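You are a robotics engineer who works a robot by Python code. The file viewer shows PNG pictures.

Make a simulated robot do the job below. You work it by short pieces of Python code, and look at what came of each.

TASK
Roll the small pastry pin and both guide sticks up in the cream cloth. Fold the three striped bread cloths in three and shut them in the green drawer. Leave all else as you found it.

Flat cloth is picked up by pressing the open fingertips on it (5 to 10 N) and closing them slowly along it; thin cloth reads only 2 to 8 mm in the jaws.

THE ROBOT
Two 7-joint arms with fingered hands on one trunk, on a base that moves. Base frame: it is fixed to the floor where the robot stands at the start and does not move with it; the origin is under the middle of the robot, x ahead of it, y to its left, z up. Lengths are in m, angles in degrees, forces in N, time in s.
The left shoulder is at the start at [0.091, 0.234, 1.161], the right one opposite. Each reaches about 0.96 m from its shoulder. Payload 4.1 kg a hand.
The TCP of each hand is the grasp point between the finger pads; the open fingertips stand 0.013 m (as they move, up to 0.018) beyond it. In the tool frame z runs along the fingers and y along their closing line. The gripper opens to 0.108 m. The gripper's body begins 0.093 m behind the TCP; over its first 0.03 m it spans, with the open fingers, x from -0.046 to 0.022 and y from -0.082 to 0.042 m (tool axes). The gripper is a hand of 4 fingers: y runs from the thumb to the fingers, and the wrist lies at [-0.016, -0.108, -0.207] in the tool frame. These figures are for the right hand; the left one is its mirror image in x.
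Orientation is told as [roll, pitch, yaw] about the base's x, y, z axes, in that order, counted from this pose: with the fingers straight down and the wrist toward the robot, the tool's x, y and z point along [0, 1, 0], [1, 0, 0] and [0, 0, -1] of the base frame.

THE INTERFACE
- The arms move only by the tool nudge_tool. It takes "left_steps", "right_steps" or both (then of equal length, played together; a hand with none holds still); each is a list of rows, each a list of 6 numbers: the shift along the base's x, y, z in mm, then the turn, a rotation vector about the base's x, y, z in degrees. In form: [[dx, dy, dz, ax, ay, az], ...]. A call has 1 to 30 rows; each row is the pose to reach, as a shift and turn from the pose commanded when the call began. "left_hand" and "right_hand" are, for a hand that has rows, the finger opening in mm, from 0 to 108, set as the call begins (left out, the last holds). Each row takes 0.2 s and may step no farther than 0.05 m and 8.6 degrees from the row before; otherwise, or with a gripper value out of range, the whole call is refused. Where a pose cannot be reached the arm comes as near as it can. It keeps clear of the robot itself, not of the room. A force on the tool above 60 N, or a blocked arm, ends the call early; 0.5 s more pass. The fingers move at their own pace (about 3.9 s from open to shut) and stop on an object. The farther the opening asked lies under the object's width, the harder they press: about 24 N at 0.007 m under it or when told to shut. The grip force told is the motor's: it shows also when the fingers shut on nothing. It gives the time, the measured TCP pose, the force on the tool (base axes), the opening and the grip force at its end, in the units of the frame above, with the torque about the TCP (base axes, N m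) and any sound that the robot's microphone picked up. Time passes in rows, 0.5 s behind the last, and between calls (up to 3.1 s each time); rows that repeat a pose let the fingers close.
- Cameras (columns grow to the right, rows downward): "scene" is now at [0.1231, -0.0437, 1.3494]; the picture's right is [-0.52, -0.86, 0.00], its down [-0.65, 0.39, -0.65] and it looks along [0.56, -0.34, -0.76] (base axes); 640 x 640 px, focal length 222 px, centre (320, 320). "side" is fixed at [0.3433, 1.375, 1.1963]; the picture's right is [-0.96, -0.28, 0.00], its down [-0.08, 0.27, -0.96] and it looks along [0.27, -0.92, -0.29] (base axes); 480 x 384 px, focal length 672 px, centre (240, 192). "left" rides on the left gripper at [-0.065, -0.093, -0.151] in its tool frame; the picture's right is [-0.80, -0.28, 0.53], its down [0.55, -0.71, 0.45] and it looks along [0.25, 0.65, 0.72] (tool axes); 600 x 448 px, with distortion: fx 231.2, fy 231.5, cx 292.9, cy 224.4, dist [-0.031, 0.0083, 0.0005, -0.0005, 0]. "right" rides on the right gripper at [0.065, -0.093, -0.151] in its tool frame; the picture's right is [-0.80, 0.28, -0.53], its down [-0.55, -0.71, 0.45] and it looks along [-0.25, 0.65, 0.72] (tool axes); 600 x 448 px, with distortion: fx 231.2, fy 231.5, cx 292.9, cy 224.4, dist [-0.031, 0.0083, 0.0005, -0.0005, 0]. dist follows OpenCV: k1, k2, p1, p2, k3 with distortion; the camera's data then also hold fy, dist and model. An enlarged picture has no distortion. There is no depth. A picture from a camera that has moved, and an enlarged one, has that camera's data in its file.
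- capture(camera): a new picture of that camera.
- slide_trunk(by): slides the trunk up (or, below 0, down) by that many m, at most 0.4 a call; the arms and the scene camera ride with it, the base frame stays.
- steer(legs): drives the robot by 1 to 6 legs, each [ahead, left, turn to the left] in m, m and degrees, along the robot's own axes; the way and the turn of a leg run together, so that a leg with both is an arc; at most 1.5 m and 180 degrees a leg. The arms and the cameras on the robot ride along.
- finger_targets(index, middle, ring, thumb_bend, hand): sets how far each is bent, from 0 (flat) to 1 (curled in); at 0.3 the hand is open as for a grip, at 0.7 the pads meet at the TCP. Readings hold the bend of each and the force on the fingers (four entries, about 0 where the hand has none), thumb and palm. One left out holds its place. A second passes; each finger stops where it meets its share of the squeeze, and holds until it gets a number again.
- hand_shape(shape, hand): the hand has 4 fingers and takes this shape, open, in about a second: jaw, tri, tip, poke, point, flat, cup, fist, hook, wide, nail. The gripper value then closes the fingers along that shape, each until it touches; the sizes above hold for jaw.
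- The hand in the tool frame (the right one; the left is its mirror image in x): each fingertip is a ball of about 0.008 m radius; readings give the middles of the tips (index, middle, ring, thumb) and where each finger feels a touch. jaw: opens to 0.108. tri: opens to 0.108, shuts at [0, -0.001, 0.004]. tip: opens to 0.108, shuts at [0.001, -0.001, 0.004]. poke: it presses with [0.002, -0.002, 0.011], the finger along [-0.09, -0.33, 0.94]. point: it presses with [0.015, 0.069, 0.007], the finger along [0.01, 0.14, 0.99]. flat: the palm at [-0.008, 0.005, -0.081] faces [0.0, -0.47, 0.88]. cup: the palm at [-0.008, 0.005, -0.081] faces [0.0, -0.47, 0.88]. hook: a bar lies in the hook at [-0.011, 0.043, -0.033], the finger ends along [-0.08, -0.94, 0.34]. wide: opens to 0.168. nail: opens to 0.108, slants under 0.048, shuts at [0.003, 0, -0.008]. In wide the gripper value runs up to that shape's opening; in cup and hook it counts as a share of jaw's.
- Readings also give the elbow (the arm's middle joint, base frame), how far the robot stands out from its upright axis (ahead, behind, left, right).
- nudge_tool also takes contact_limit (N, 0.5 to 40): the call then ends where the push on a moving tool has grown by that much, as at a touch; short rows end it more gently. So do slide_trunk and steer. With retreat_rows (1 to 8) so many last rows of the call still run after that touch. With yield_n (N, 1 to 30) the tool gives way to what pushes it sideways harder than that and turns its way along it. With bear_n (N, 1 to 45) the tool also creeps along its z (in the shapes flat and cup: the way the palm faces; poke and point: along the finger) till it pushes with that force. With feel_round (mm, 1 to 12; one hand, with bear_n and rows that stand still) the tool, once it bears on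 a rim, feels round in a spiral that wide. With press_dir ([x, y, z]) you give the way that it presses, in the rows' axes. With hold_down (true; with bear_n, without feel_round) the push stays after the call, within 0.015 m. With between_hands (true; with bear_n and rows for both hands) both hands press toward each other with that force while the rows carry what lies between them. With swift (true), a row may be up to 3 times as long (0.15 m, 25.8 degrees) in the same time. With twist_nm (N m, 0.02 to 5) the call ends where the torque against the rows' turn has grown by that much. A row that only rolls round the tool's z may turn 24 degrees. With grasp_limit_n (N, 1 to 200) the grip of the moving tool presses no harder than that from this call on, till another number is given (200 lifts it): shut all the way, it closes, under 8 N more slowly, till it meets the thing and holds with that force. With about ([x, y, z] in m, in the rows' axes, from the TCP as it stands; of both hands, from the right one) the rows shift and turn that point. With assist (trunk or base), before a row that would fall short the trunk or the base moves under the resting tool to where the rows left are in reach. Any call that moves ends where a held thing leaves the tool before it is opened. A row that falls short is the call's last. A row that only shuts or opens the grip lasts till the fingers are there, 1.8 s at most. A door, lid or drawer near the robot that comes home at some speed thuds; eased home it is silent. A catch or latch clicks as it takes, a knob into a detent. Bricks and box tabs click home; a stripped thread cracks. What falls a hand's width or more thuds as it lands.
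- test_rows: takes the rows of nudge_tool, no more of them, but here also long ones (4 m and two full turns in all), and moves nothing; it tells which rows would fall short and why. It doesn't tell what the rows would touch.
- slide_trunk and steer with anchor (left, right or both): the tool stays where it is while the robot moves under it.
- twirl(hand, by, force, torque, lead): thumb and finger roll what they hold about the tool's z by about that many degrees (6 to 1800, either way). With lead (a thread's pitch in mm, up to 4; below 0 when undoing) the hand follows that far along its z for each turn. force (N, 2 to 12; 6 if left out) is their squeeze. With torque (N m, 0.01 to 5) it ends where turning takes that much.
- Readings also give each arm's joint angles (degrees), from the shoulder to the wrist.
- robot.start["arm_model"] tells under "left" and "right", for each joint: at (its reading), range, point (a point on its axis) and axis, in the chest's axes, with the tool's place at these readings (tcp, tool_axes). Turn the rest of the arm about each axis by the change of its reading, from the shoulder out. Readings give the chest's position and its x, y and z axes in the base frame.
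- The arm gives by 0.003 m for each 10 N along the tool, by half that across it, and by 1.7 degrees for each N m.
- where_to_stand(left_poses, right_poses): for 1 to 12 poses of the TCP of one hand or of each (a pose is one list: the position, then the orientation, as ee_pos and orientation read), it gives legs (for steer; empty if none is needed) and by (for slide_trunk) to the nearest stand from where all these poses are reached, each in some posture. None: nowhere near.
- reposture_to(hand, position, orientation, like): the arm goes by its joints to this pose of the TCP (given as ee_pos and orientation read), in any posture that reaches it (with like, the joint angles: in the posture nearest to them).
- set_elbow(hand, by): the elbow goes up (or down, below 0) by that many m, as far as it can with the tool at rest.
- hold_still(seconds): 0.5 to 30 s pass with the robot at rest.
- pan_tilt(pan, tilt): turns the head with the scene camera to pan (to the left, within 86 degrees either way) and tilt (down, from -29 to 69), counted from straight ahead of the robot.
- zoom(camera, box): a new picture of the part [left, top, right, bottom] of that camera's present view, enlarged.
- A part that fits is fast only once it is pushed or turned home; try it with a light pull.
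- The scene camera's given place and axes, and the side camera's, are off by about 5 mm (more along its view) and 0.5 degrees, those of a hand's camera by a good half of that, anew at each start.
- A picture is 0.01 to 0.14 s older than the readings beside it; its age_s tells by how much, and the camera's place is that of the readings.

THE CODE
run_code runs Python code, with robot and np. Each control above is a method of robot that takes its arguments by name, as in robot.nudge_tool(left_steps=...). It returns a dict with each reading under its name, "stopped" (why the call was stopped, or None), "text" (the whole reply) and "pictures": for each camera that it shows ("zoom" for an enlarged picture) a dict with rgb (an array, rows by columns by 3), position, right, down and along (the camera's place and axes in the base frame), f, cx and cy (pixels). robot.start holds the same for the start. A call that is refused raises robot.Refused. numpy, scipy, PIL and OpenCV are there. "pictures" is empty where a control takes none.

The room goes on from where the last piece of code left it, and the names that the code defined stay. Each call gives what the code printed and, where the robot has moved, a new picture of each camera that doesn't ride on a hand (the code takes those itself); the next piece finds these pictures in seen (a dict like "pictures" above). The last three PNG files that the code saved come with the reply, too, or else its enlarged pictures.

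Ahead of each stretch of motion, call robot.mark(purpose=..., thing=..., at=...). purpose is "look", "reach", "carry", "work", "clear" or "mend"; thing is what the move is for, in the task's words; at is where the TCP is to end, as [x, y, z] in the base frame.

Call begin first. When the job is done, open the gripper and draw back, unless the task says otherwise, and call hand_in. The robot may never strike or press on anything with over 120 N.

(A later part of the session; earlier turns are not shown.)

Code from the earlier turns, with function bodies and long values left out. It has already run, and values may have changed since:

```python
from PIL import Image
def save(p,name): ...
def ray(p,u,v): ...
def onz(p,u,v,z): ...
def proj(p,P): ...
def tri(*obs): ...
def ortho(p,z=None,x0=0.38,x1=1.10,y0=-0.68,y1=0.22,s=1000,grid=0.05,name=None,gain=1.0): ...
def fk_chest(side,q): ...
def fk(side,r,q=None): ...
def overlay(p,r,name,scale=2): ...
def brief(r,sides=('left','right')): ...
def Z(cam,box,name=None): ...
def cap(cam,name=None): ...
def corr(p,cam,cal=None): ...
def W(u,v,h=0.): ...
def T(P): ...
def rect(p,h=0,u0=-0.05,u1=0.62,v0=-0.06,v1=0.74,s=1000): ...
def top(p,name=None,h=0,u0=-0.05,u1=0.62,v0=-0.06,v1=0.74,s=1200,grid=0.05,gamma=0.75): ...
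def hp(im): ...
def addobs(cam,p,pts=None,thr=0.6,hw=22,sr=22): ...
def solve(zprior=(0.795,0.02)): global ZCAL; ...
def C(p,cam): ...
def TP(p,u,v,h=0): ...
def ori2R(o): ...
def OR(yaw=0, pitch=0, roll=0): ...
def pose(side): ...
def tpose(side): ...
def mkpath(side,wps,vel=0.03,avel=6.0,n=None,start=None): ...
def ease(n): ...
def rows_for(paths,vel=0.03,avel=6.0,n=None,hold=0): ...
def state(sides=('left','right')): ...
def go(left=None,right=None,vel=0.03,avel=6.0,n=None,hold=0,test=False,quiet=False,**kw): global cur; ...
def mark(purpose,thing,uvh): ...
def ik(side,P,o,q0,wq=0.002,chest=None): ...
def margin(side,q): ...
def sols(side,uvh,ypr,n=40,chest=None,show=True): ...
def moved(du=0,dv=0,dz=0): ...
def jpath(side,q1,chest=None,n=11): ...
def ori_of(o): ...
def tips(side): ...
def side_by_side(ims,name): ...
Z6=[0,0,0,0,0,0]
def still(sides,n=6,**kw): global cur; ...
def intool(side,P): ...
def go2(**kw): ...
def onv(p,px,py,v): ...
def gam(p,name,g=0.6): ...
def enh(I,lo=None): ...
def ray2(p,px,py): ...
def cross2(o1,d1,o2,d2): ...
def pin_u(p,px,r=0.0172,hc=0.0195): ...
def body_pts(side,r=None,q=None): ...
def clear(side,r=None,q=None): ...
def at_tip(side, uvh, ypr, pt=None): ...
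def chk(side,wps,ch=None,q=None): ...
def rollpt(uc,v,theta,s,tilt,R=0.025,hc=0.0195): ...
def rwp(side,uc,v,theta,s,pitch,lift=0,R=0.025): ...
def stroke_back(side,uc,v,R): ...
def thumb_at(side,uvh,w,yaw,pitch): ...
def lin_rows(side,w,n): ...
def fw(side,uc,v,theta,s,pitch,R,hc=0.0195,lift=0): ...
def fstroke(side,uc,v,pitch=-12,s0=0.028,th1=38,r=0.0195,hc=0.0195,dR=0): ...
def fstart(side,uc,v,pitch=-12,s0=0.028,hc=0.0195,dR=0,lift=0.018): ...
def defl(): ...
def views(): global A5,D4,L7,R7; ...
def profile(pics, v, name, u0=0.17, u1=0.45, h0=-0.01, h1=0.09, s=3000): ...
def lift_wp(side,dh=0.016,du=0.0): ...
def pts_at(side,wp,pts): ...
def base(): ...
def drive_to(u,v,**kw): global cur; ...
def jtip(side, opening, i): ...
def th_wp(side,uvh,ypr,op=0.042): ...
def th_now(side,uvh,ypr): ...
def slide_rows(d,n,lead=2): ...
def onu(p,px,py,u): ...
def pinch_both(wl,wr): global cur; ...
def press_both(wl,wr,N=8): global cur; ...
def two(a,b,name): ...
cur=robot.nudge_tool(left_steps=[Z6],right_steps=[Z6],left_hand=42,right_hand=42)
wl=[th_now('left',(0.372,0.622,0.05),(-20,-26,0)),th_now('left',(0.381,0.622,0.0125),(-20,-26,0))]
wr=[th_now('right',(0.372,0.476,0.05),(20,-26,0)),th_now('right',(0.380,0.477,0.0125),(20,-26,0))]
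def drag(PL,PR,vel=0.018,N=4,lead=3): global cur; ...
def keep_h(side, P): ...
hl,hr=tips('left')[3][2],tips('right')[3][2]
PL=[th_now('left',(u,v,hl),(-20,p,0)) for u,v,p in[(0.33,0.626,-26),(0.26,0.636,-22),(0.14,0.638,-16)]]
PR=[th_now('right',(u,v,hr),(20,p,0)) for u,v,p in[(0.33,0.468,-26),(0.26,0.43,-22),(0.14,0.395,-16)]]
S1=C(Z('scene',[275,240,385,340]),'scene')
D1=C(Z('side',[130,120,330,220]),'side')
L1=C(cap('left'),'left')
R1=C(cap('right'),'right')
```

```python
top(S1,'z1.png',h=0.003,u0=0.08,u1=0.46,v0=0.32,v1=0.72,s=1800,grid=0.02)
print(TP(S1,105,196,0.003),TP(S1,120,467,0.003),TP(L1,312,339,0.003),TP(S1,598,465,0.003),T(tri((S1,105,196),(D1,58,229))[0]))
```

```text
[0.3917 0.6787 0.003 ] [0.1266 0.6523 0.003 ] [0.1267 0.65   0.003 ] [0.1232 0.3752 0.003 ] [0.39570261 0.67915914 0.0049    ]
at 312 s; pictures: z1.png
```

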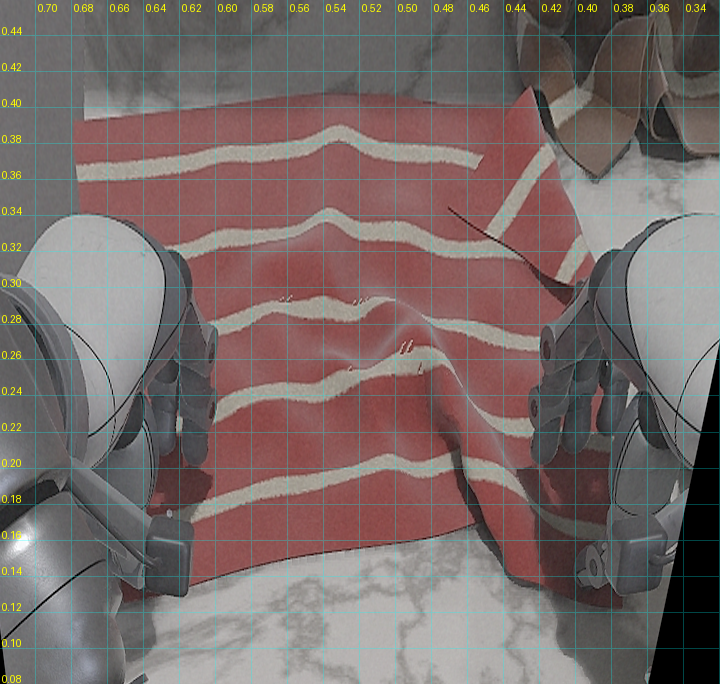

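```python
hl,hr=tips('left')[3][2],tips('right')[3][2]
PL=[th_now('left',(0.09,0.618,hl),(-20,-14,0)),th_now('left',(0.034,0.603,hl),(-20,-13,0))]
PR=[th_now('right',(0.09,0.388,hr),(20,-14,0)),th_now('right',(0.034,0.385,hr),(20,-13,0))]
chk('left',PL);chk('right',PR)
drag(PL,PR,lead=1)
S1=C(Z('scene',[275,250,395,360]),'scene');top(S1,'z1.png',h=0.003,u0=-0.02,u1=0.36,v0=0.32,v1=0.72,s=1800,grid=0.02);D1=C(Z('side',[170,120,370,220]),'side');gam(D1,'z3.png');L1=C(cap('left'),'left');R1=C(cap('right'),'right');two(L1,R1,'z2.png')
```

```text
[  0.116   0.605   0.021 -20.    -14.      0.   ] err 0.00 [ 34.  25. -48. 113.   8. -75.  47.] m 31.0 elb [-0.2   0.93  0.07] left | wrist low [-0.02  0.67  0.14] | cam low [-0.01  0.56  0.13]
[  0.06    0.59    0.021 -20.    -13.      0.   ] err 0.00 [ 31.  23. -51. 120.   3. -82.  49.] m 24.0 elb [-0.22  0.92  0.05] left | wrist low [-0.01  0.69  0.19]
[  0.117   0.398   0.023  20.    -14.      0.   ] err 0.00 [ 28.  45. -42. 119.  20. -63.  44.] m 25.0 elb [-0.26  0.1   0.11] right | wrist low [-0.02  0.32  0.15] | fore low [-0.01  0.27  0.16] | cam low [0.   0.41 0.13]
[  0.061   0.395   0.023  20.    -13.      0.   ] err 0.00 [ 23.  47. -42. 128.  17. -67.  47.] m 16.0 elb [-0.29  0.08  0.11] right | wrist low [-0.01  0.28  0.2 ] | fore low [-0.01  0.31  0.2 ]
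t 313.9 stopped: None
  left uvh [0.0604 0.5904 0.0204] ypr [-19.8 -13.3  -0.3] F [ 2.  -0.6  4.1] w 0.0414 gf 0.0 ff [0.0, 0.1, 0.1, 0.1, 3.8, 0.0]
    q [29.7, 22.7, -50.6, 120.9, 2.5, -81.6, 48.3] elbow [-0.23   0.921  0.044]
  right uvh [0.0612 0.3952 0.0215] ypr [ 20.2 -13.1  -0.1] F [ 3.2 -2.4  5. ] w 0.0435 gf 0.0 ff [0.1, 0.0, 0.0, 0.0, 0.0, 0.0]
    q [22.2, 46.9, -41.6, 128.7, 16.5, -67.1, 46.2] elbow [-0.29   0.081  0.105]
[0.0352 0.6017 0.011 ] [0.0358 0.3841 0.0123]
at 314 s; pictures: scene, side, z1.png, z3.png, z2.png
```

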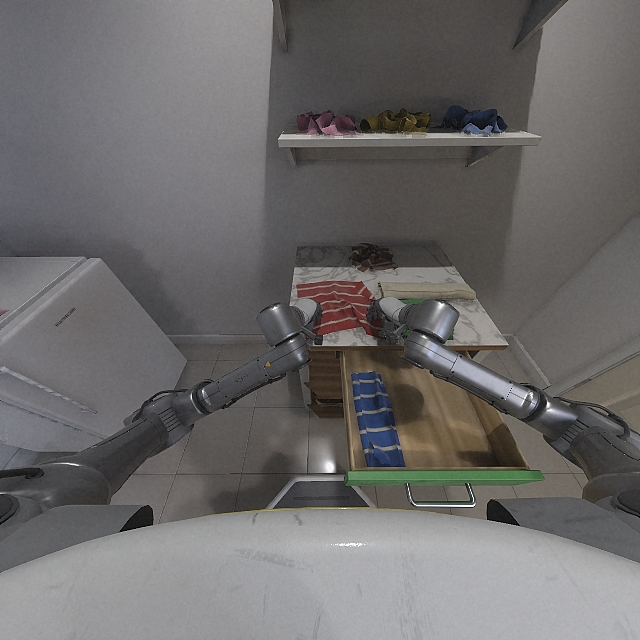

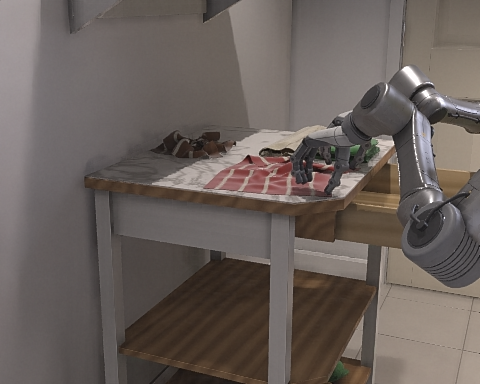

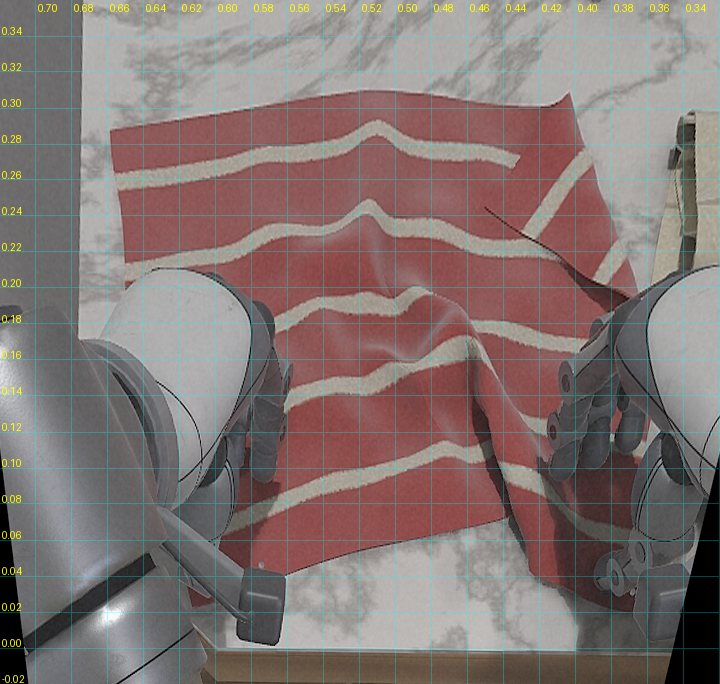

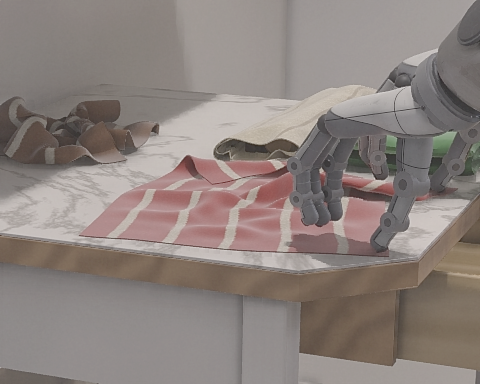

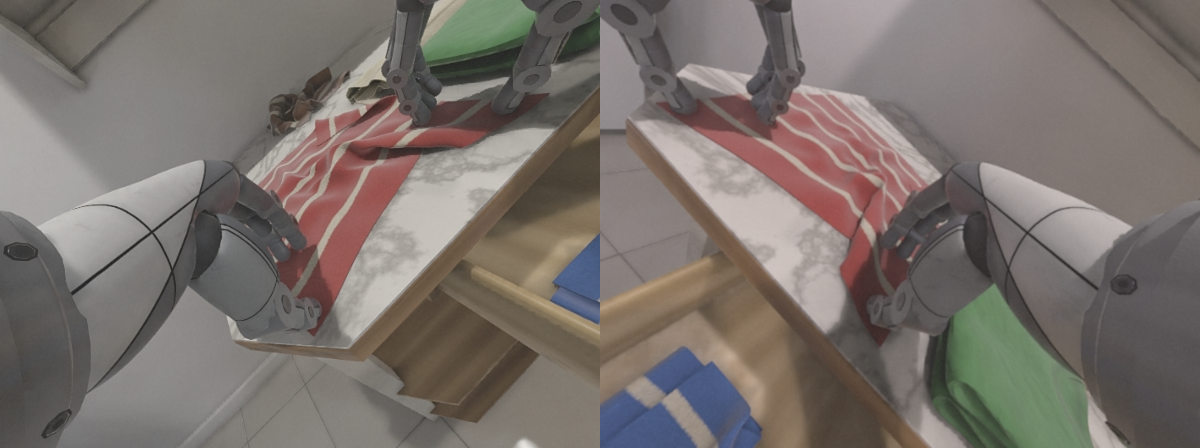

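```python
NL=TP(L1,314,335,0.003);FLc=TP(S1,*proj(S1,W(0.288,0.659,0.003)[None])[0],0.003);print(NL,FLc)
wl=[(0.065,0.592,0.055,-24,-10,0),(0.17,0.61,0.085,-52,-4,0),(0.255,0.617,0.05,-78,-1.5,0),(0.2587,0.6173,0.022,-80,-1.3,0)]
wr=[(0.063,0.398,0.055,24,-10,0),(0.055,0.47,0.085,60,-4,0),(0.062,0.575,0.05,96,-1.5,0),(0.0627,0.5833,0.022,100,-1.5,0)]
chk('left',wl);chk('right',wr)
r=go(left=wl,right=wr,vel=0.03,avel=7,test=True)
```

```text
[0.0223 0.6108 0.003 ] [0.288 0.659 0.003]
[  0.065   0.592   0.055 -24.    -10.      0.   ] err 0.00 [ 35.  24. -47. 122.  13. -86.  45.] m 22.0 elb [-0.2   0.92  0.07] left | wrist low [-0.02  0.66  0.22]
[  0.17    0.61    0.085 -52.     -4.      0.   ] err 0.01 [ 49.  27. -36. 100.  52. -76.   6.] m 39.0 elb [-0.13  0.93  0.15] left | wrist low [0.02 0.66 0.23] | fore low [0.01 0.69 0.21] | cam low [0.03 0.65 0.21]
[ 2.55e-01  6.17e-01  5.00e-02 -7.80e+01 -1.50e+00  0.00e+00] err 0.01 [ 63.  19. -31.  58.  73. -77. -44.] m 38.0 elb [-0.07  0.85  0.21] left | wrist low [0.22 0.69 0.22] | fore low [0.15 0.68 0.23] | cam low [0.16 0.67 0.18]
[ 2.59e-01  6.17e-01  2.20e-02 -8.00e+01 -1.30e+00  0.00e+00] err 0.00 [ 64.  17. -32.  52.  75. -76. -50.] m 39.0 elb [-0.07  0.83  0.22] left | wrist low [0.23 0.69 0.2 ] | fore low [0.16 0.68 0.21] | cam low [0.16 0.68 0.15]
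[  0.063   0.398   0.055  24.    -10.      0.   ] err 0.00 [ 28.  50. -40. 130.  28. -70.  44.] m 14.0 elb [-0.26  0.07  0.14] right | wrist low [-0.01  0.32  0.22] | fore low [0.01 0.31 0.23]
[ 5.5e-02  4.7e-01  8.5e-02  6.0e+01 -4.0e+00  0.0e+00] err 0.00 [ 42.  48. -41. 124.  63. -68.  10.] m 20.0 elb [-0.19  0.1   0.18] right | wrist low [-0.    0.36  0.24] | fore low [-0.02  0.27  0.2 ]
[ 6.20e-02  5.75e-01  5.00e-02  9.60e+01 -1.50e+00  0.00e+00] err 0.00 [ 53.  32. -46. 104.  82. -75. -28.] m 40.0 elb [-0.12  0.2   0.18] right | wrist low [0.17 0.43 0.18] | fore low [-0.    0.34  0.16] | cam low [-0.01  0.45  0.18]
[ 6.30e-02  5.83e-01  2.20e-02  1.00e+02 -1.50e+00  0.00e+00] err 0.00 [ 52.  30. -48. 100.  83. -75. -35.] m 40.0 elb [-0.12  0.21  0.17] right | wrist low [0.18 0.44 0.14] | fore low [-0.    0.35  0.14] | cam low [0.04 0.46 0.15]
14 rows: every row is in reach
left fingertips at the last pose, as now bent (base frame): [[0.758, 0.019, 0.815], [0.777, 0.021, 0.815], [0.795, 0.021, 0.819], [0.764, 0.077, 0.815]]
right fingertips at the last pose, as now bent (base frame): [[0.556, 0.063, 0.815], [0.573, 0.064, 0.815], [0.591, 0.065, 0.819], [0.57, 0.006, 0.815]]
at 314 s; pictures: scene, side
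```

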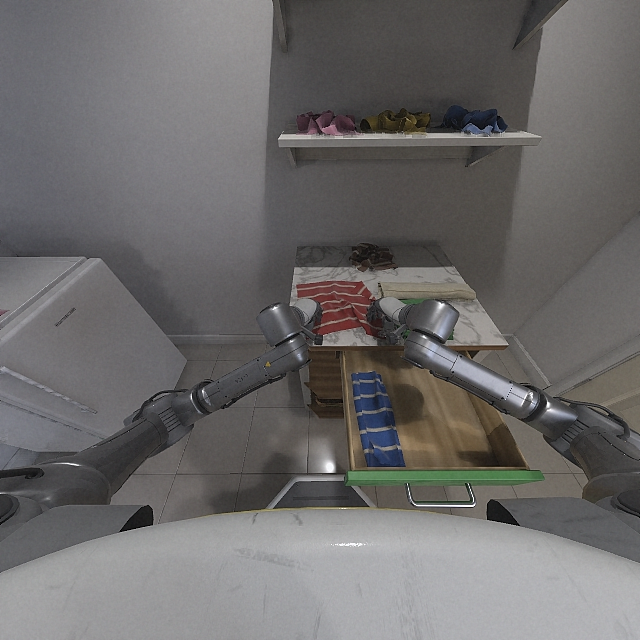

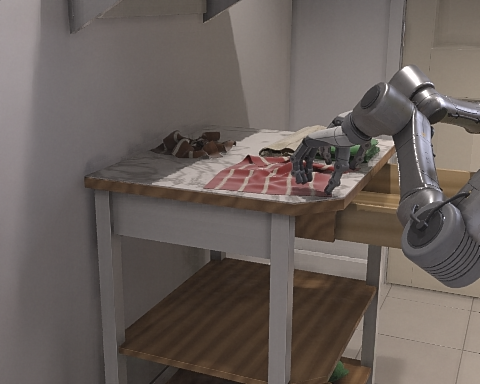

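```python
wr[-1]=(0.0625,0.5815,0.024,100,-1.5,0);wl[-1]=(0.2587,0.6163,0.024,-80,-1.3,0)
mark('reach','left corners of the red striped cloth',wr[-1])
go2(left=wl,right=wr,vel=0.03,avel=7,left_hand=47,right_hand=47)
print(tips('left'),tips('right'))
S1=C(Z('scene',[275,250,375,350]),'scene');gam(S1,'z1.png');D1=C(Z('side',[190,130,350,220]),'side');gam(D1,'z3.png');L1=C(Z('left',[230,190,450,355]),'left');R1=C(Z('right',[150,190,370,355]),'right');two(L1,R1,'z2.png')
```

```text
t 317.3 stopped: None
  left uvh [0.2594 0.6155 0.0209] ypr [-80.1  -1.1   0.2] F [-0.2 -0.9 -0.2] w 0.0468 gf 0.1 ff [0.1, 0.0, 0.0, 0.0, 0.0, 0.0]
    q [65.0, 20.9, -40.6, 55.8, 81.6, -71.4, -47.0] elbow [-0.07   0.855  0.225]
  right uvh [0.062  0.5822 0.0211] ypr [99.9 -1.4  0.4] F [-2.2 -1.9  1.3] w 0.0473 gf 0.1 ff [0.0, 0.0, 0.0, 0.1, 0.0, 0.0]
    q [56.9, 34.5, -54.9, 101.6, 87.3, -67.7, -32.8] elbow [-0.108  0.197  0.202]
  >> ["left joints allow a turn about the tool's z of: [10.0, -90.0]", "right joints allow a turn about the tool's z of: [120.0, -100.0]"]
[[0.2559 0.5836 0.0177]
 [0.2738 0.5863 0.0168]
 [0.2923 0.5893 0.0215]
 [0.2564 0.6478 0.0176]] [[0.0481 0.6115 0.0181]
 [0.0663 0.6145 0.0185]
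 [0.0841 0.6187 0.0216]
 [0.0699 0.5511 0.0177]]
at 317 s; pictures: scene, side, z1.png, z3.png, z2.png
```

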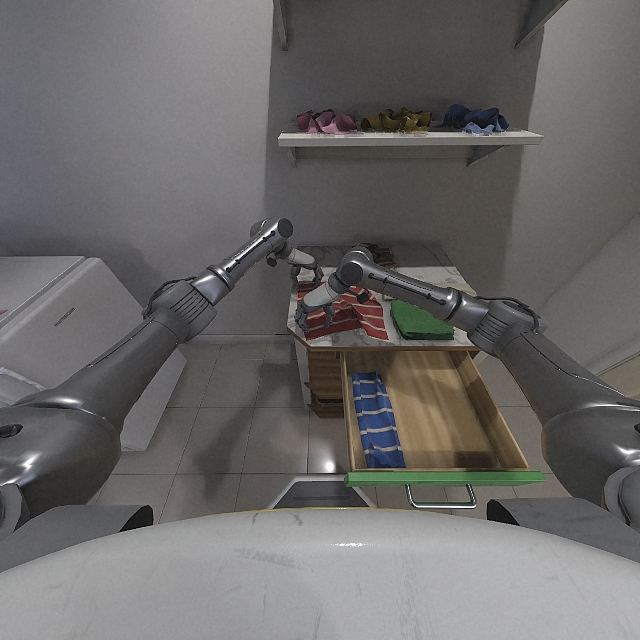

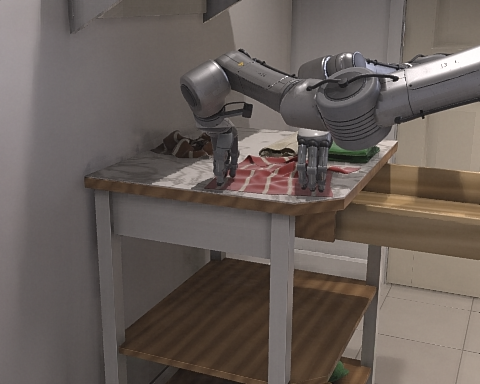

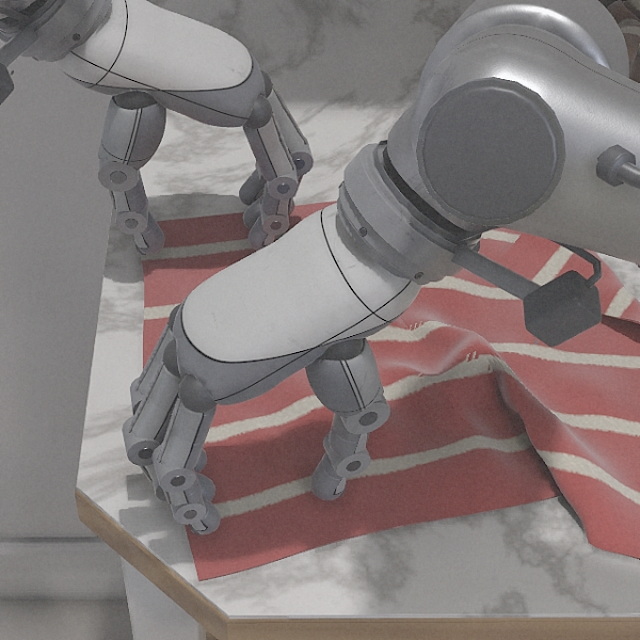

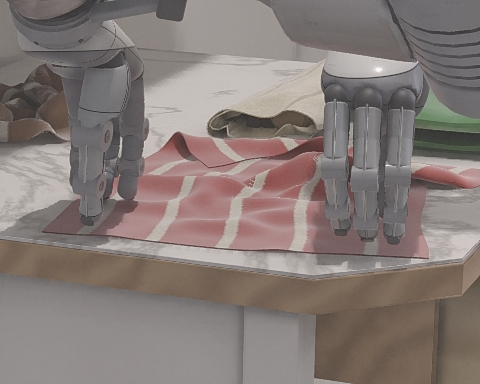

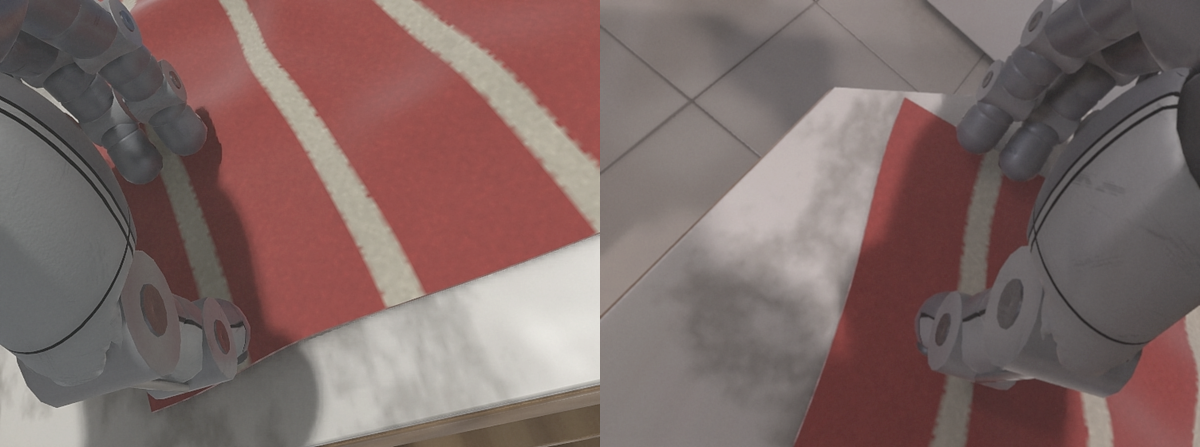

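```python
press_both((0.2595,0.6135,0.0155,-80,-1.3,0),(0.0625,0.580,0.0155,100,-1.5,0))
still(['left','right'],n=7,bear_n=8,left_hand=14,right_hand=14,grasp_limit_n=12)
L1=C(Z('left',[230,190,450,355]),'left');R1=C(Z('right',[150,190,370,355]),'right');two(L1,R1,'z2.png')
still(['left','right'],n=3,bear_n=6,left_hand=0,right_hand=0,grasp_limit_n=15)
print(tips('left'),tips('right'))
mark('work','lift the red striped cloth by its edge',(-0.07,0.55,0.33))
pl,_=tpose('left');pr,_=tpose('right')
go2(left=[(pl[0],pl[1]-0.003,0.05)],right=[(pr[0]-0.001,pr[1]-0.003,0.05)],vel=0.012)
S1=C(Z('scene',[275,250,375,350]),'scene');gam(S1,'z1.png');D1=C(Z('side',[190,110,350,220]),'side');gam(D1,'z3.png')
```

```text
t 318.5 stopped: None
  left uvh [0.2592 0.6146 0.0138] ypr [-79.9  -0.7   0. ] F [0.8 0.6 8.2] w 0.0475 gf 0.0 ff [0.0, 0.0, 0.1, 0.1, 0.1, 0.0]
    q [65.2, 19.9, -40.8, 53.7, 81.4, -71.2, -47.9] elbow [-0.07   0.848  0.225]
  right uvh [0.062  0.5797 0.0149] ypr [99.8 -1.  -0.2] F [-0.2 -1.   8. ] w 0.0475 gf 0.1 ff [0.1, 0.0, 0.0, 0.0, 0.0, 0.1]
    q [56.4, 34.5, -55.3, 101.5, 86.3, -67.3, -33.3] elbow [-0.111  0.196  0.2  ]
t 321.7 stopped: None
  left uvh [0.259  0.6133 0.0128] ypr [-79.9  -1.2  -0.1] F [-1.3 -1.9  8.2] w 0.0063 gf 0.4 ff [0.1, 0.0, 0.0, 0.0, 0.0, 0.1]
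    q [65.1, 19.8, -40.5, 53.4, 81.7, -71.0, -48.3] elbow [-0.07   0.848  0.225]
  right uvh [0.0628 0.5803 0.0142] ypr [99.8 -1.3 -0.2] F [-0.1 -1.3  8.2] w 0.0107 gf 0.3 ff [0.0, 0.0, 0.0, 0.0, 0.0, 0.0]
    q [56.3, 34.4, -55.1, 101.1, 86.6, -67.1, -33.7] elbow [-0.111  0.197  0.198]
t 323.0 stopped: None
  left uvh [0.2589 0.6137 0.013 ] ypr [-79.9  -1.2  -0.2] F [-0.2 -1.2  6.2] w 0.0006 gf 15.4 ff [0.1, 0.0, 0.1, 0.0, 0.0, 0.0]
    q [64.9, 20.0, -40.5, 54.0, 81.6, -71.0, -47.9] elbow [-0.07   0.849  0.223]
  right uvh [0.0631 0.5802 0.0146] ypr [99.8 -1.4 -0.2] F [ 1.2 -2.6  6.9] w 0.0057 gf 14.5 ff [0.0, 0.0, 0.0, 0.1, 0.1, 0.1]
    q [56.3, 34.5, -55.1, 101.3, 86.6, -67.1, -33.6] elbow [-0.111  0.196  0.198]
[[0.2524 0.6056 0.0092]
 [0.2683 0.6101 0.0089]
 [0.2862 0.6186 0.0134]
 [0.2556 0.6212 0.0104]] [[0.0527 0.5877 0.0107]
 [0.0715 0.5911 0.0116]
 [0.0883 0.5893 0.0149]
 [0.0636 0.5714 0.0123]]
t 324.6 stopped: None
  left uvh [0.2587 0.6115 0.047 ] ypr [-79.9  -1.1  -0.2] F [-0.9 -0.9 -0.1] w 0.0 gf 14.9 ff [0.1, 0.0, 0.0, 0.0, 0.0, 0.1]
    q [66.3, 21.5, -39.7, 57.7, 81.6, -73.5, -44.4] elbow [-0.066  0.857  0.235]
  right uvh [0.062  0.5768 0.0472] ypr [99.9 -1.3 -0.1] F [ 0.9 -0.2 -4. ] w 0.0023 gf 15.4 ff [0.1, 0.0, 0.0, 0.0, 0.1, 0.0]
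    q [58.2, 36.0, -53.3, 103.7, 88.5, -69.1, -31.3] elbow [-0.106  0.19   0.215]
  >> ["left joints allow a turn about the tool's z of: [10.0, -90.0]", "right joints allow a turn about the tool's z of: [120.0, -100.0]"]
at 325 s; pictures: scene, side, z2.png, z1.png, z3.png
```

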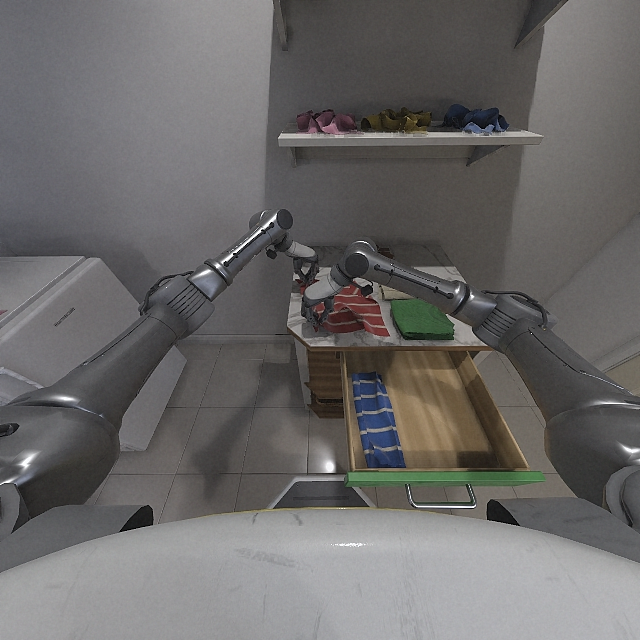

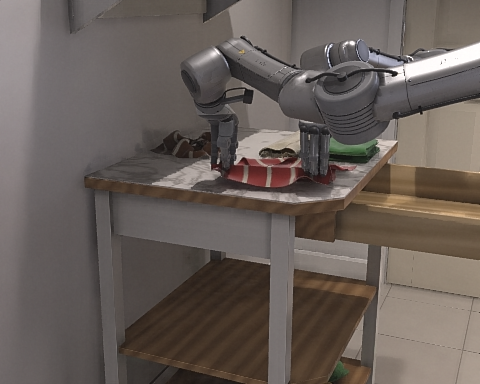

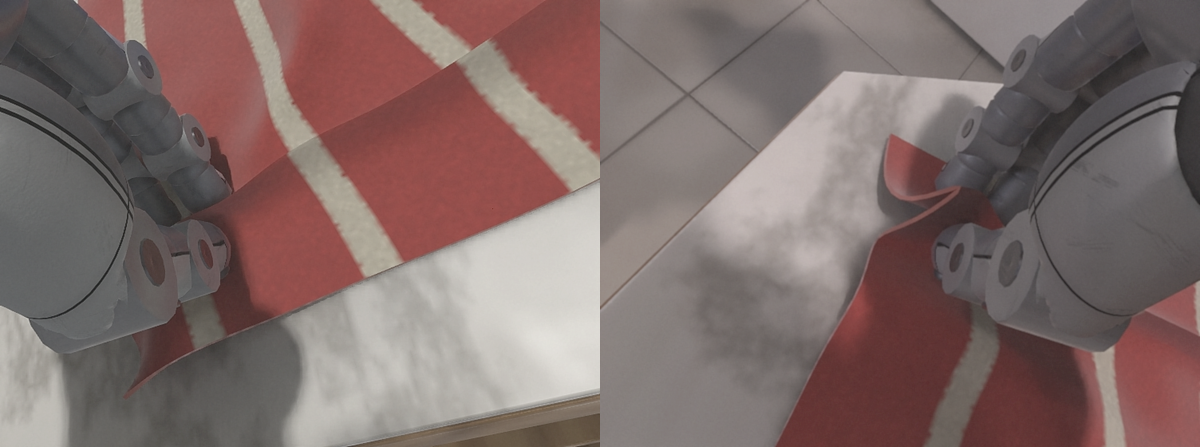

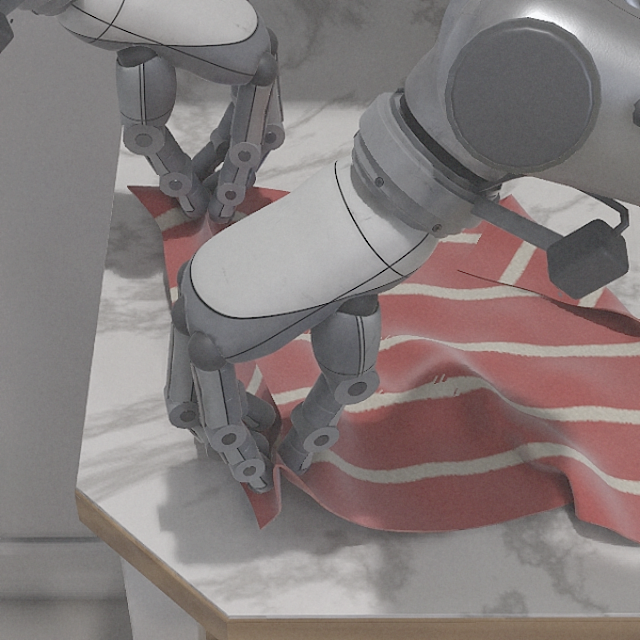

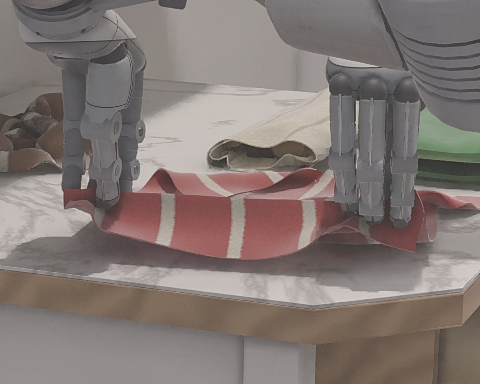

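```python
wl=[(0.245,0.595,0.095,-82,0,0),(0.195,0.565,0.19,-86,0,0),(0.15,0.55,0.345,-90,0,0)]
wr=[(0.048,0.568,0.095,98,0,0),(-0.004,0.553,0.19,94,0,0),(-0.0495,0.55,0.345,90,0,0)]
chk('left',wl);chk('right',wr)
go2(left=wl,right=wr,vel=0.025)
S2=C(Z('scene',[260,150,420,370]),'scene');gam(S2,'z1.png');D1=C(Z('side',[215,0,440,180]),'side');gam(D1,'z3.png');R1=C(cap('right'),'right');L1=C(cap('left'),'left');two(L1,R1,'z2.png')
```

```text
[  0.245   0.595   0.095 -82.      0.      0.   ] err 0.00 [ 69.  22. -40.  62.  82. -77. -40.] m 38.0 elb [-0.06  0.86  0.25] left | wrist low [0.25 0.69 0.25] | fore low [0.17 0.69 0.27] | cam low [0.19 0.66 0.23]
[  0.195   0.565   0.19  -86.      0.      0.   ] err 0.00 [ 72.  25. -38.  77.  85. -84. -29.] m 31.0 elb [-0.05  0.87  0.28] left | wrist low [0.25 0.68 0.34] | fore low [0.08 0.69 0.33] | cam low [0.15 0.63 0.32]
[  0.15    0.55    0.345 -90.      0.      0.   ] err 0.00 [ 84.  27. -33.  79.  94. -94. -21.] m 21.0 elb [-0.04  0.86  0.37] left | wrist low [0.21 0.67 0.49] | fore low [0.08 0.69 0.46] | cam low [0.06 0.66 0.48]
[4.80e-02 5.68e-01 9.50e-02 9.80e+01 0.00e+00 0.00e+00] err 0.00 [ 61.  39. -51. 109.  90. -71. -25.] m 35.0 elb [-0.1   0.18  0.24] right | wrist low [0.17 0.44 0.23] | fore low [-0.    0.33  0.22] | cam low [0.02 0.45 0.23]
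[-4.00e-03  5.53e-01  1.90e-01  9.40e+01  0.00e+00  0.00e+00] err 0.00 [ 65.  46. -45. 123.  94. -74.  -9.] m 21.0 elb [-0.1   0.14  0.29] right | wrist low [0.12 0.44 0.34] | fore low [-0.01  0.3   0.29]
[-5.00e-02  5.50e-01  3.45e-01  9.00e+01  0.00e+00  0.00e+00] err 0.00 [ 80.  51. -36. 125. 109. -80.   5.] m 19.0 elb [-0.1   0.15  0.39] right | wrist low [-0.01  0.44  0.51] | fore low [-0.02  0.29  0.44] | elbow low [-0.02  0.15  0.33]
t 328.2 stopped: None
  left uvh [0.1502 0.5498 0.3444] ypr [-90.3  -0.    0.1] F [-1.6 -2.3 -0.3] w 0.0 gf 15.3 ff [0.0, 0.0, 0.0, 0.1, 0.0, 0.0]
    q [83.9, 27.4, -31.9, 80.0, 93.8, -94.5, -20.9] elbow [-0.046  0.861  0.368]
  right uvh [-0.0496  0.5492  0.3453] ypr [90.4 -0.1  0. ] F [ 1.6 -1.3 -1.2] w 0.0013 gf 15.2 ff [0.0, 0.0, 0.1, 0.0, 0.1, 0.1]
    q [79.5, 49.8, -34.7, 125.5, 108.6, -80.7, 6.0] elbow [-0.097  0.147  0.386]
  >> ["left joints allow a turn about the tool's z of: [50.0, -90.0]", "right joints allow a turn about the tool's z of: [210.0, -90.0]"]
at 329 s; pictures: scene, side, z1.png, z3.png, z2.png
```

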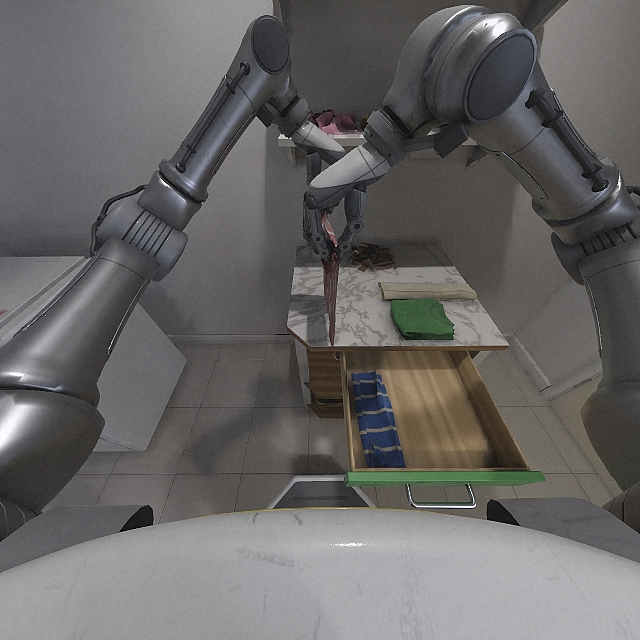

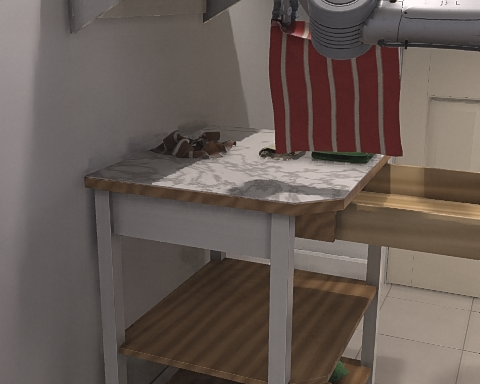

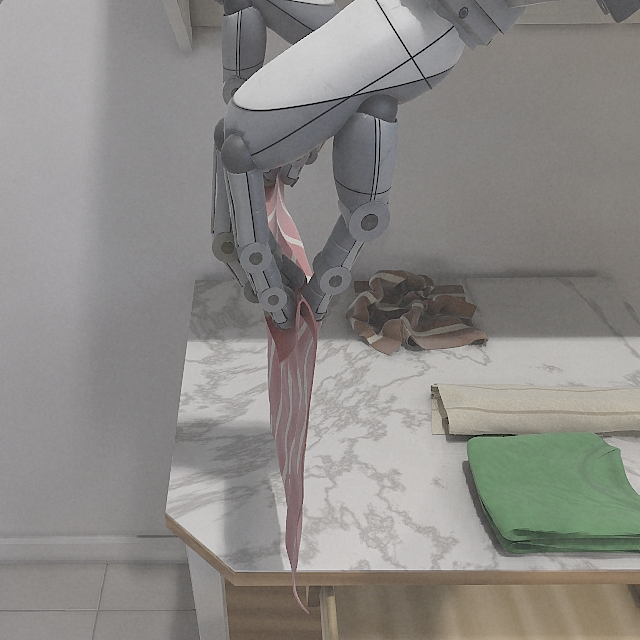

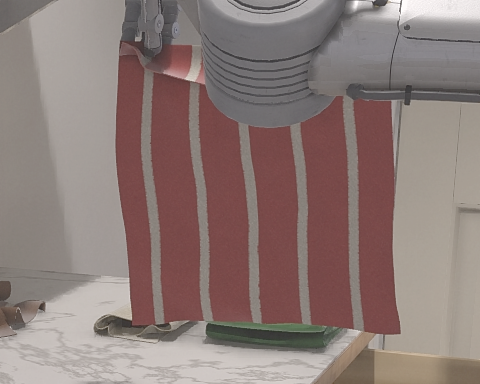

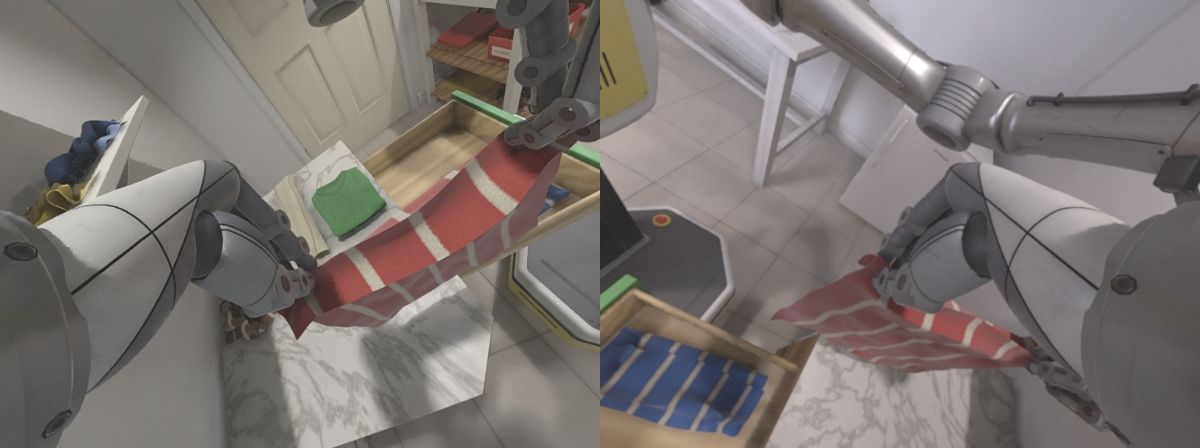

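```python
X,e=tri((D1,400,334),(S2,307,612),(R1,171,319));print('near bottom',T(X),e)
print('far bottom',onv(D1,132,325,0.555),'mid',onv(D1,258,322,0.55),'top far',onv(D1,121,42,0.56),onv(D1,190,45,0.55),'hem mid',onv(D1,200,84,0.575))
pl,_=tpose('left');pr,_=tpose('right');bu,bv,_=base()
UN,UF=-0.256,-0.0565
du,dv=-0.735-bu,0.20-bv
ch=moved(du,dv,0);print(pr[0]+du,pr[1]+dv)
ZR=[(0.125,0.20,0),(0.135,0.165,0),(0.222,0.07,0),(0.135,-0.03,0),(0.20,-0.085,8),(0.195,-0.096,8)]
chk('left',[(UF-0.006,v,h,-90,t*1.5,0) for v,h,t in ZR],ch);chk('right',[(UN-0.006,v,h,90,-t*0.5,0) for v,h,t in ZR],ch)
```

```text
near bottom [-0.0973454   0.53326839  0.0826    ] [0.0014, 0.0018, 0.0022]
far bottom [0.1642 0.555  0.0743] mid [0.0359 0.55   0.0871] top far [0.1779 0.56   0.3512] [0.1122 0.55   0.3489] hem mid [0.0941 0.575  0.3147]
-0.26879999999999993 0.17120000000000007
[-6.20e-02  1.25e-01  2.00e-01 -9.00e+01  0.00e+00  0.00e+00] err 0.00 [ 74.  21. -39.  81.  84. -84. -24.] m 31.0 elb [-0.27  0.46  0.28] left | wrist low [-0.01  0.25  0.35]
[-6.20e-02  1.35e-01  1.65e-01 -9.00e+01  0.00e+00  0.00e+00] err 0.00 [ 70.  22. -41.  82.  83. -82. -26.] m 33.0 elb [-0.28  0.47  0.26] left | wrist low [-0.01  0.26  0.31]
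[-6.20e-02  2.22e-01  7.00e-02 -9.00e+01  0.00e+00  0.00e+00] err 0.00 [ 59.  28. -41.  86.  82. -79. -35.] m 36.0 elb [-0.31  0.54  0.2 ] left | wrist low [-0.02  0.36  0.21]
[-6.20e-02  1.35e-01 -3.00e-02 -9.00e+01  0.00e+00  0.00e+00] err 0.00 [ 57.  16. -48.  73.  75. -70. -39.] m 39.0 elb [-0.31  0.46  0.17] left | wrist low [-0.01  0.25  0.11]
[-6.2e-02  2.0e-01 -8.5e-02 -9.0e+01  1.2e+01  0.0e+00] err 0.00 [ 57.  18. -53.  70.  71. -72. -39.] m 41.0 elb [-0.32  0.47  0.16] left | wrist low [-0.02  0.3   0.08]
[-6.20e-02  1.95e-01 -9.60e-02 -9.00e+01  1.20e+01  0.00e+00] err 0.00 [ 56.  17. -54.  68.  70. -71. -40.] m 40.0 elb [-0.32  0.47  0.16] left | wrist low [-0.02  0.29  0.07]
[-0.262  0.125  0.2   90.     0.     0.   ] err 0.00 [ 60.  55. -40. 133.  96. -74.  -4.] m 11.0 elb [-0.36 -0.29  0.29] right
[-0.262  0.135  0.165 90.     0.     0.   ] err 0.00 [ 57.  53. -43. 133.  90. -72.  -4.] m 11.0 elb [-0.36 -0.28  0.27] right
[-2.62e-01  2.22e-01  7.00e-02  9.00e+01  0.00e+00  0.00e+00] err 0.00 [ 54.  38. -56. 127.  71. -69.  -0.] m 17.0 elb [-0.34 -0.21  0.19] right
[-2.62e-01  1.35e-01 -3.00e-02  9.00e+01  0.00e+00  0.00e+00] err 0.00 [ 41.  47. -58. 125.  69. -61. -15.] m 19.0 elb [-0.41 -0.27  0.16] right
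[-2.62e-01  2.00e-01 -8.50e-02  9.00e+01 -4.00e+00  0.00e+00] err 0.00 [ 39.  37. -62. 116.  62. -56. -17.] m 28.0 elb [-0.41 -0.22  0.12] right
[-0.262  0.195 -0.096 90.    -4.     0.   ] err 0.00 [ 38.  37. -62. 115.  62. -55. -18.] m 29.0 elb [-0.42 -0.23  0.11] right
at 329 s; pictures: none, as the robot has not moved
```

```python
mark('carry','the red striped cloth to the green drawer',(-0.246,0.132,0.175))
drive_to(-0.722,0.195)
go2(left=[(-0.047,0.142,0.25,-90,0,0),(-0.047,0.134,0.172,-90,0,0)],right=[(-0.246,0.142,0.25,90,0,0),(-0.246,0.134,0.172,90,0,0)],vel=0.022)
S2=C(Z('scene',[240,220,420,430]),'scene');gam(S2,'z1.png');D1=C(Z('side',[330,40,480,240]),'side');gam(D1,'z3.png');R1=C(cap('right'),'right');L1=C(cap('left'),'left');two(L1,R1,'z2.png')
```

```text
leg [np.float64(-0.2055), np.float64(-0.3834), 0] base (np.float64(-0.7224), np.float64(0.1927), 0.0) stopped None
t 332.6 stopped: None
  left uvh [-0.0526  0.1689  0.3445] ypr [-90.2   0.    0.1] F [-1.4 -2.3 -0.1] w 0.0 gf 15.1 ff [0.0, 0.1, 0.0, 0.0, 0.0, 0.0]
    q [83.9, 27.4, -31.9, 80.0, 93.8, -94.5, -20.9] elbow [-0.249  0.479  0.368]
  right uvh [-0.2524  0.168   0.3449] ypr [90.5 -0.1  0.1] F [-1.1 -0.8 -0.2] w 0.0011 gf 14.8 ff [0.0, 0.0, 0.1, 0.0, 0.1, 0.0]
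    q [79.4, 49.8, -34.7, 125.5, 108.5, -80.7, 6.0] elbow [-0.298 -0.235  0.386]
t 335.3 stopped: None
  left uvh [-0.0471  0.1339  0.1718] ypr [-90.2   0.    0.1] F [ 0.  -0.5  0.2] w 0.0 gf 15.2 ff [0.0, 0.1, 0.0, 0.1, 0.0, 0.1]
    q [69.9, 22.1, -39.3, 83.5, 83.0, -83.5, -25.4] elbow [-0.262  0.471  0.261]
  right uvh [-0.2464  0.1337  0.1717] ypr [90.1 -0.2  0.1] F [ 0.6 -2.   0.7] w 0.0011 gf 15.0 ff [0.0, 0.0, 0.1, 0.0, 0.0, 0.1]
    q [58.4, 52.3, -43.0, 133.8, 90.7, -72.5, -2.3] elbow [-0.344 -0.282  0.273]
  >> ["left joints allow a turn about the tool's z of: [60.0, -90.0]", "right joints allow a turn about the tool's z of: [40.0, -90.0]"]
at 336 s; pictures: scene, side, z1.png, z3.png, z2.png
```

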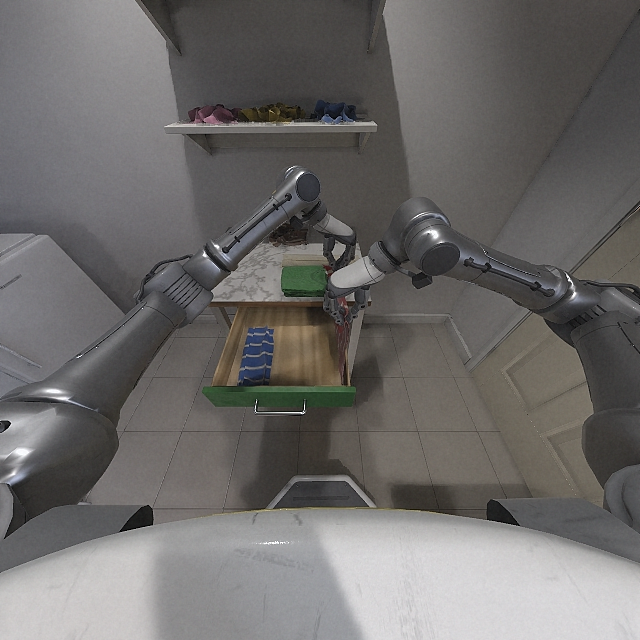

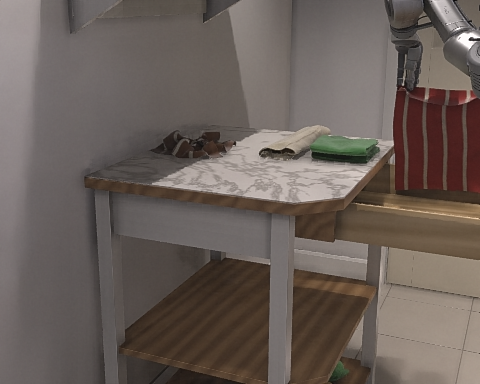

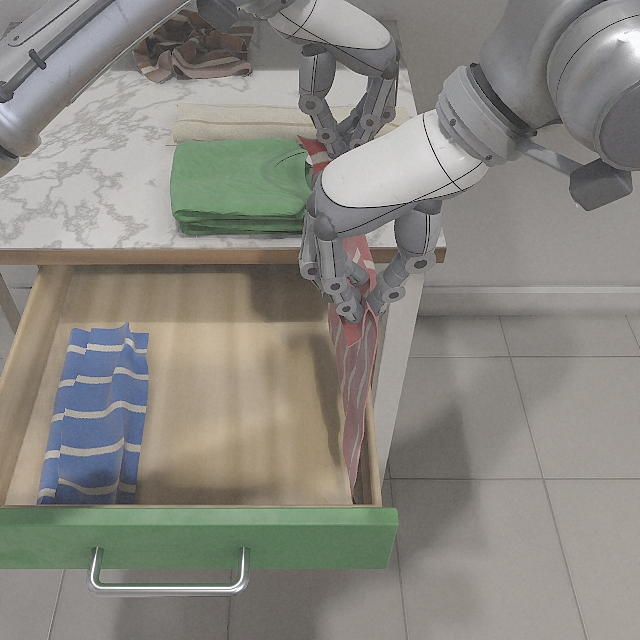

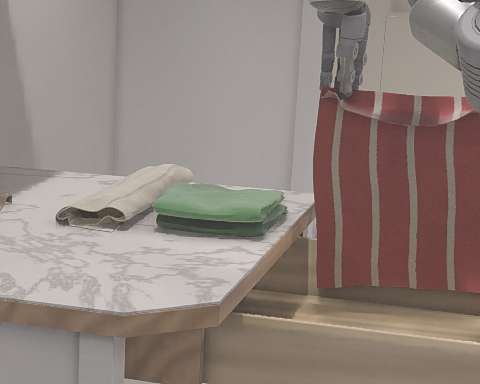

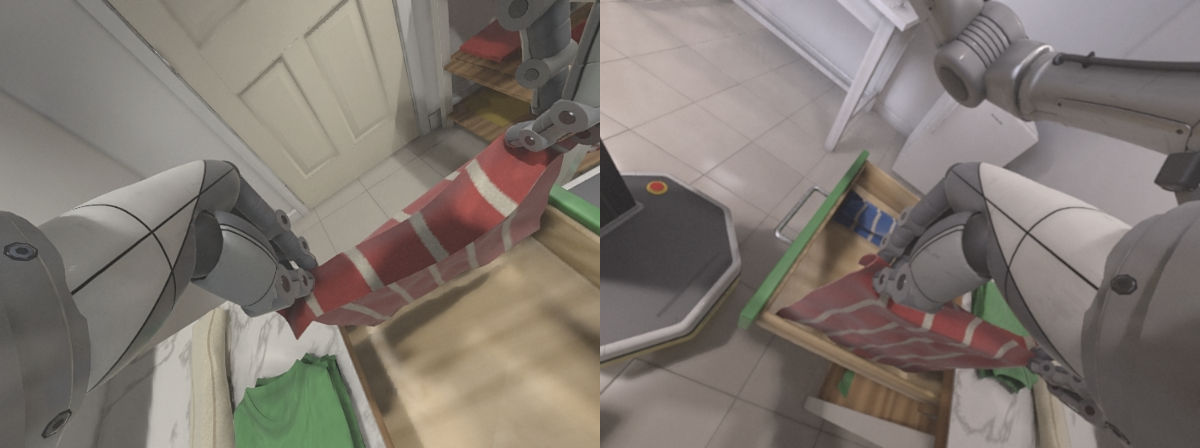

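```python
SEP=0.1993
def zpath(pts):
    # (near u, v, h, left tilt, right tilt, left lean)
    wl=[(u+SEP,v,h,-90,tl,ln) for u,v,h,tl,tr,ln in pts];wr=[(u,v,h,90,tr,0) for u,v,h,tl,tr,ln in pts]
    return wl,wr
wl,wr=zpath([(-0.247,0.140,0.158,0,0,0),(-0.248,0.150,0.144,0,0,0),(-0.250,0.188,0.105,0,0,0),(-0.252,0.226,0.064,0,0,1),(-0.253,0.234,0.044,0,0,2)])
mark('work','fold the red striped cloth in three',(-0.257,0.183,-0.096))
go2(left=wl,right=wr,vel=0.012)
S2=C(Z('scene',[250,260,400,420]),'scene');gam(S2,'z1.png');R1=C(cap('right'),'right');L1=C(cap('left'),'left');two(L1,R1,'z2.png')
ims=[top(p,None,h=-0.118,u0=-0.32,u1=0.02,v0=0.09,v1=0.30,s=2000,grid=0.02) for p in(S2,R1)]
def strip(ims,name):
    I=Image.new('RGB',(sum(a.size[0] for a in ims),ims[0].size[1]));x=0
    for a in ims: I.paste(a,(x,0));x+=a.size[0]
    I.save(name)
strip(ims,'z3.png')
```

```text
t 339.3 stopped: None
  left uvh [-0.0541  0.2346  0.0438] ypr [-89.8  -0.1   1.7] F [-0.1 -2.   0.2] w 0.0 gf 14.8 ff [0.0, 0.0, 0.0, 0.0, 0.0, 0.0]
    q [54.1, 30.0, -39.9, 90.2, 79.5, -77.8, -35.6] elbow [-0.313  0.551  0.182]
  right uvh [-0.2527  0.2349  0.0446] ypr [90.1  0.3 -0.4] F [ 0.9 -1.8  0.5] w 0.0011 gf 14.9 ff [0.0, 0.0, 0.0, 0.0, 0.0, 0.0]
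    q [52.7, 35.3, -59.5, 126.1, 65.6, -68.4, 1.2] elbow [-0.328 -0.197  0.18 ]
  >> ["left joints allow a turn about the tool's z of: [140.0, -80.0]", "right joints allow a turn about the tool's z of: [80.0, -80.0]"]
at 340 s; pictures: scene, side, z1.png, z2.png, z3.png
```

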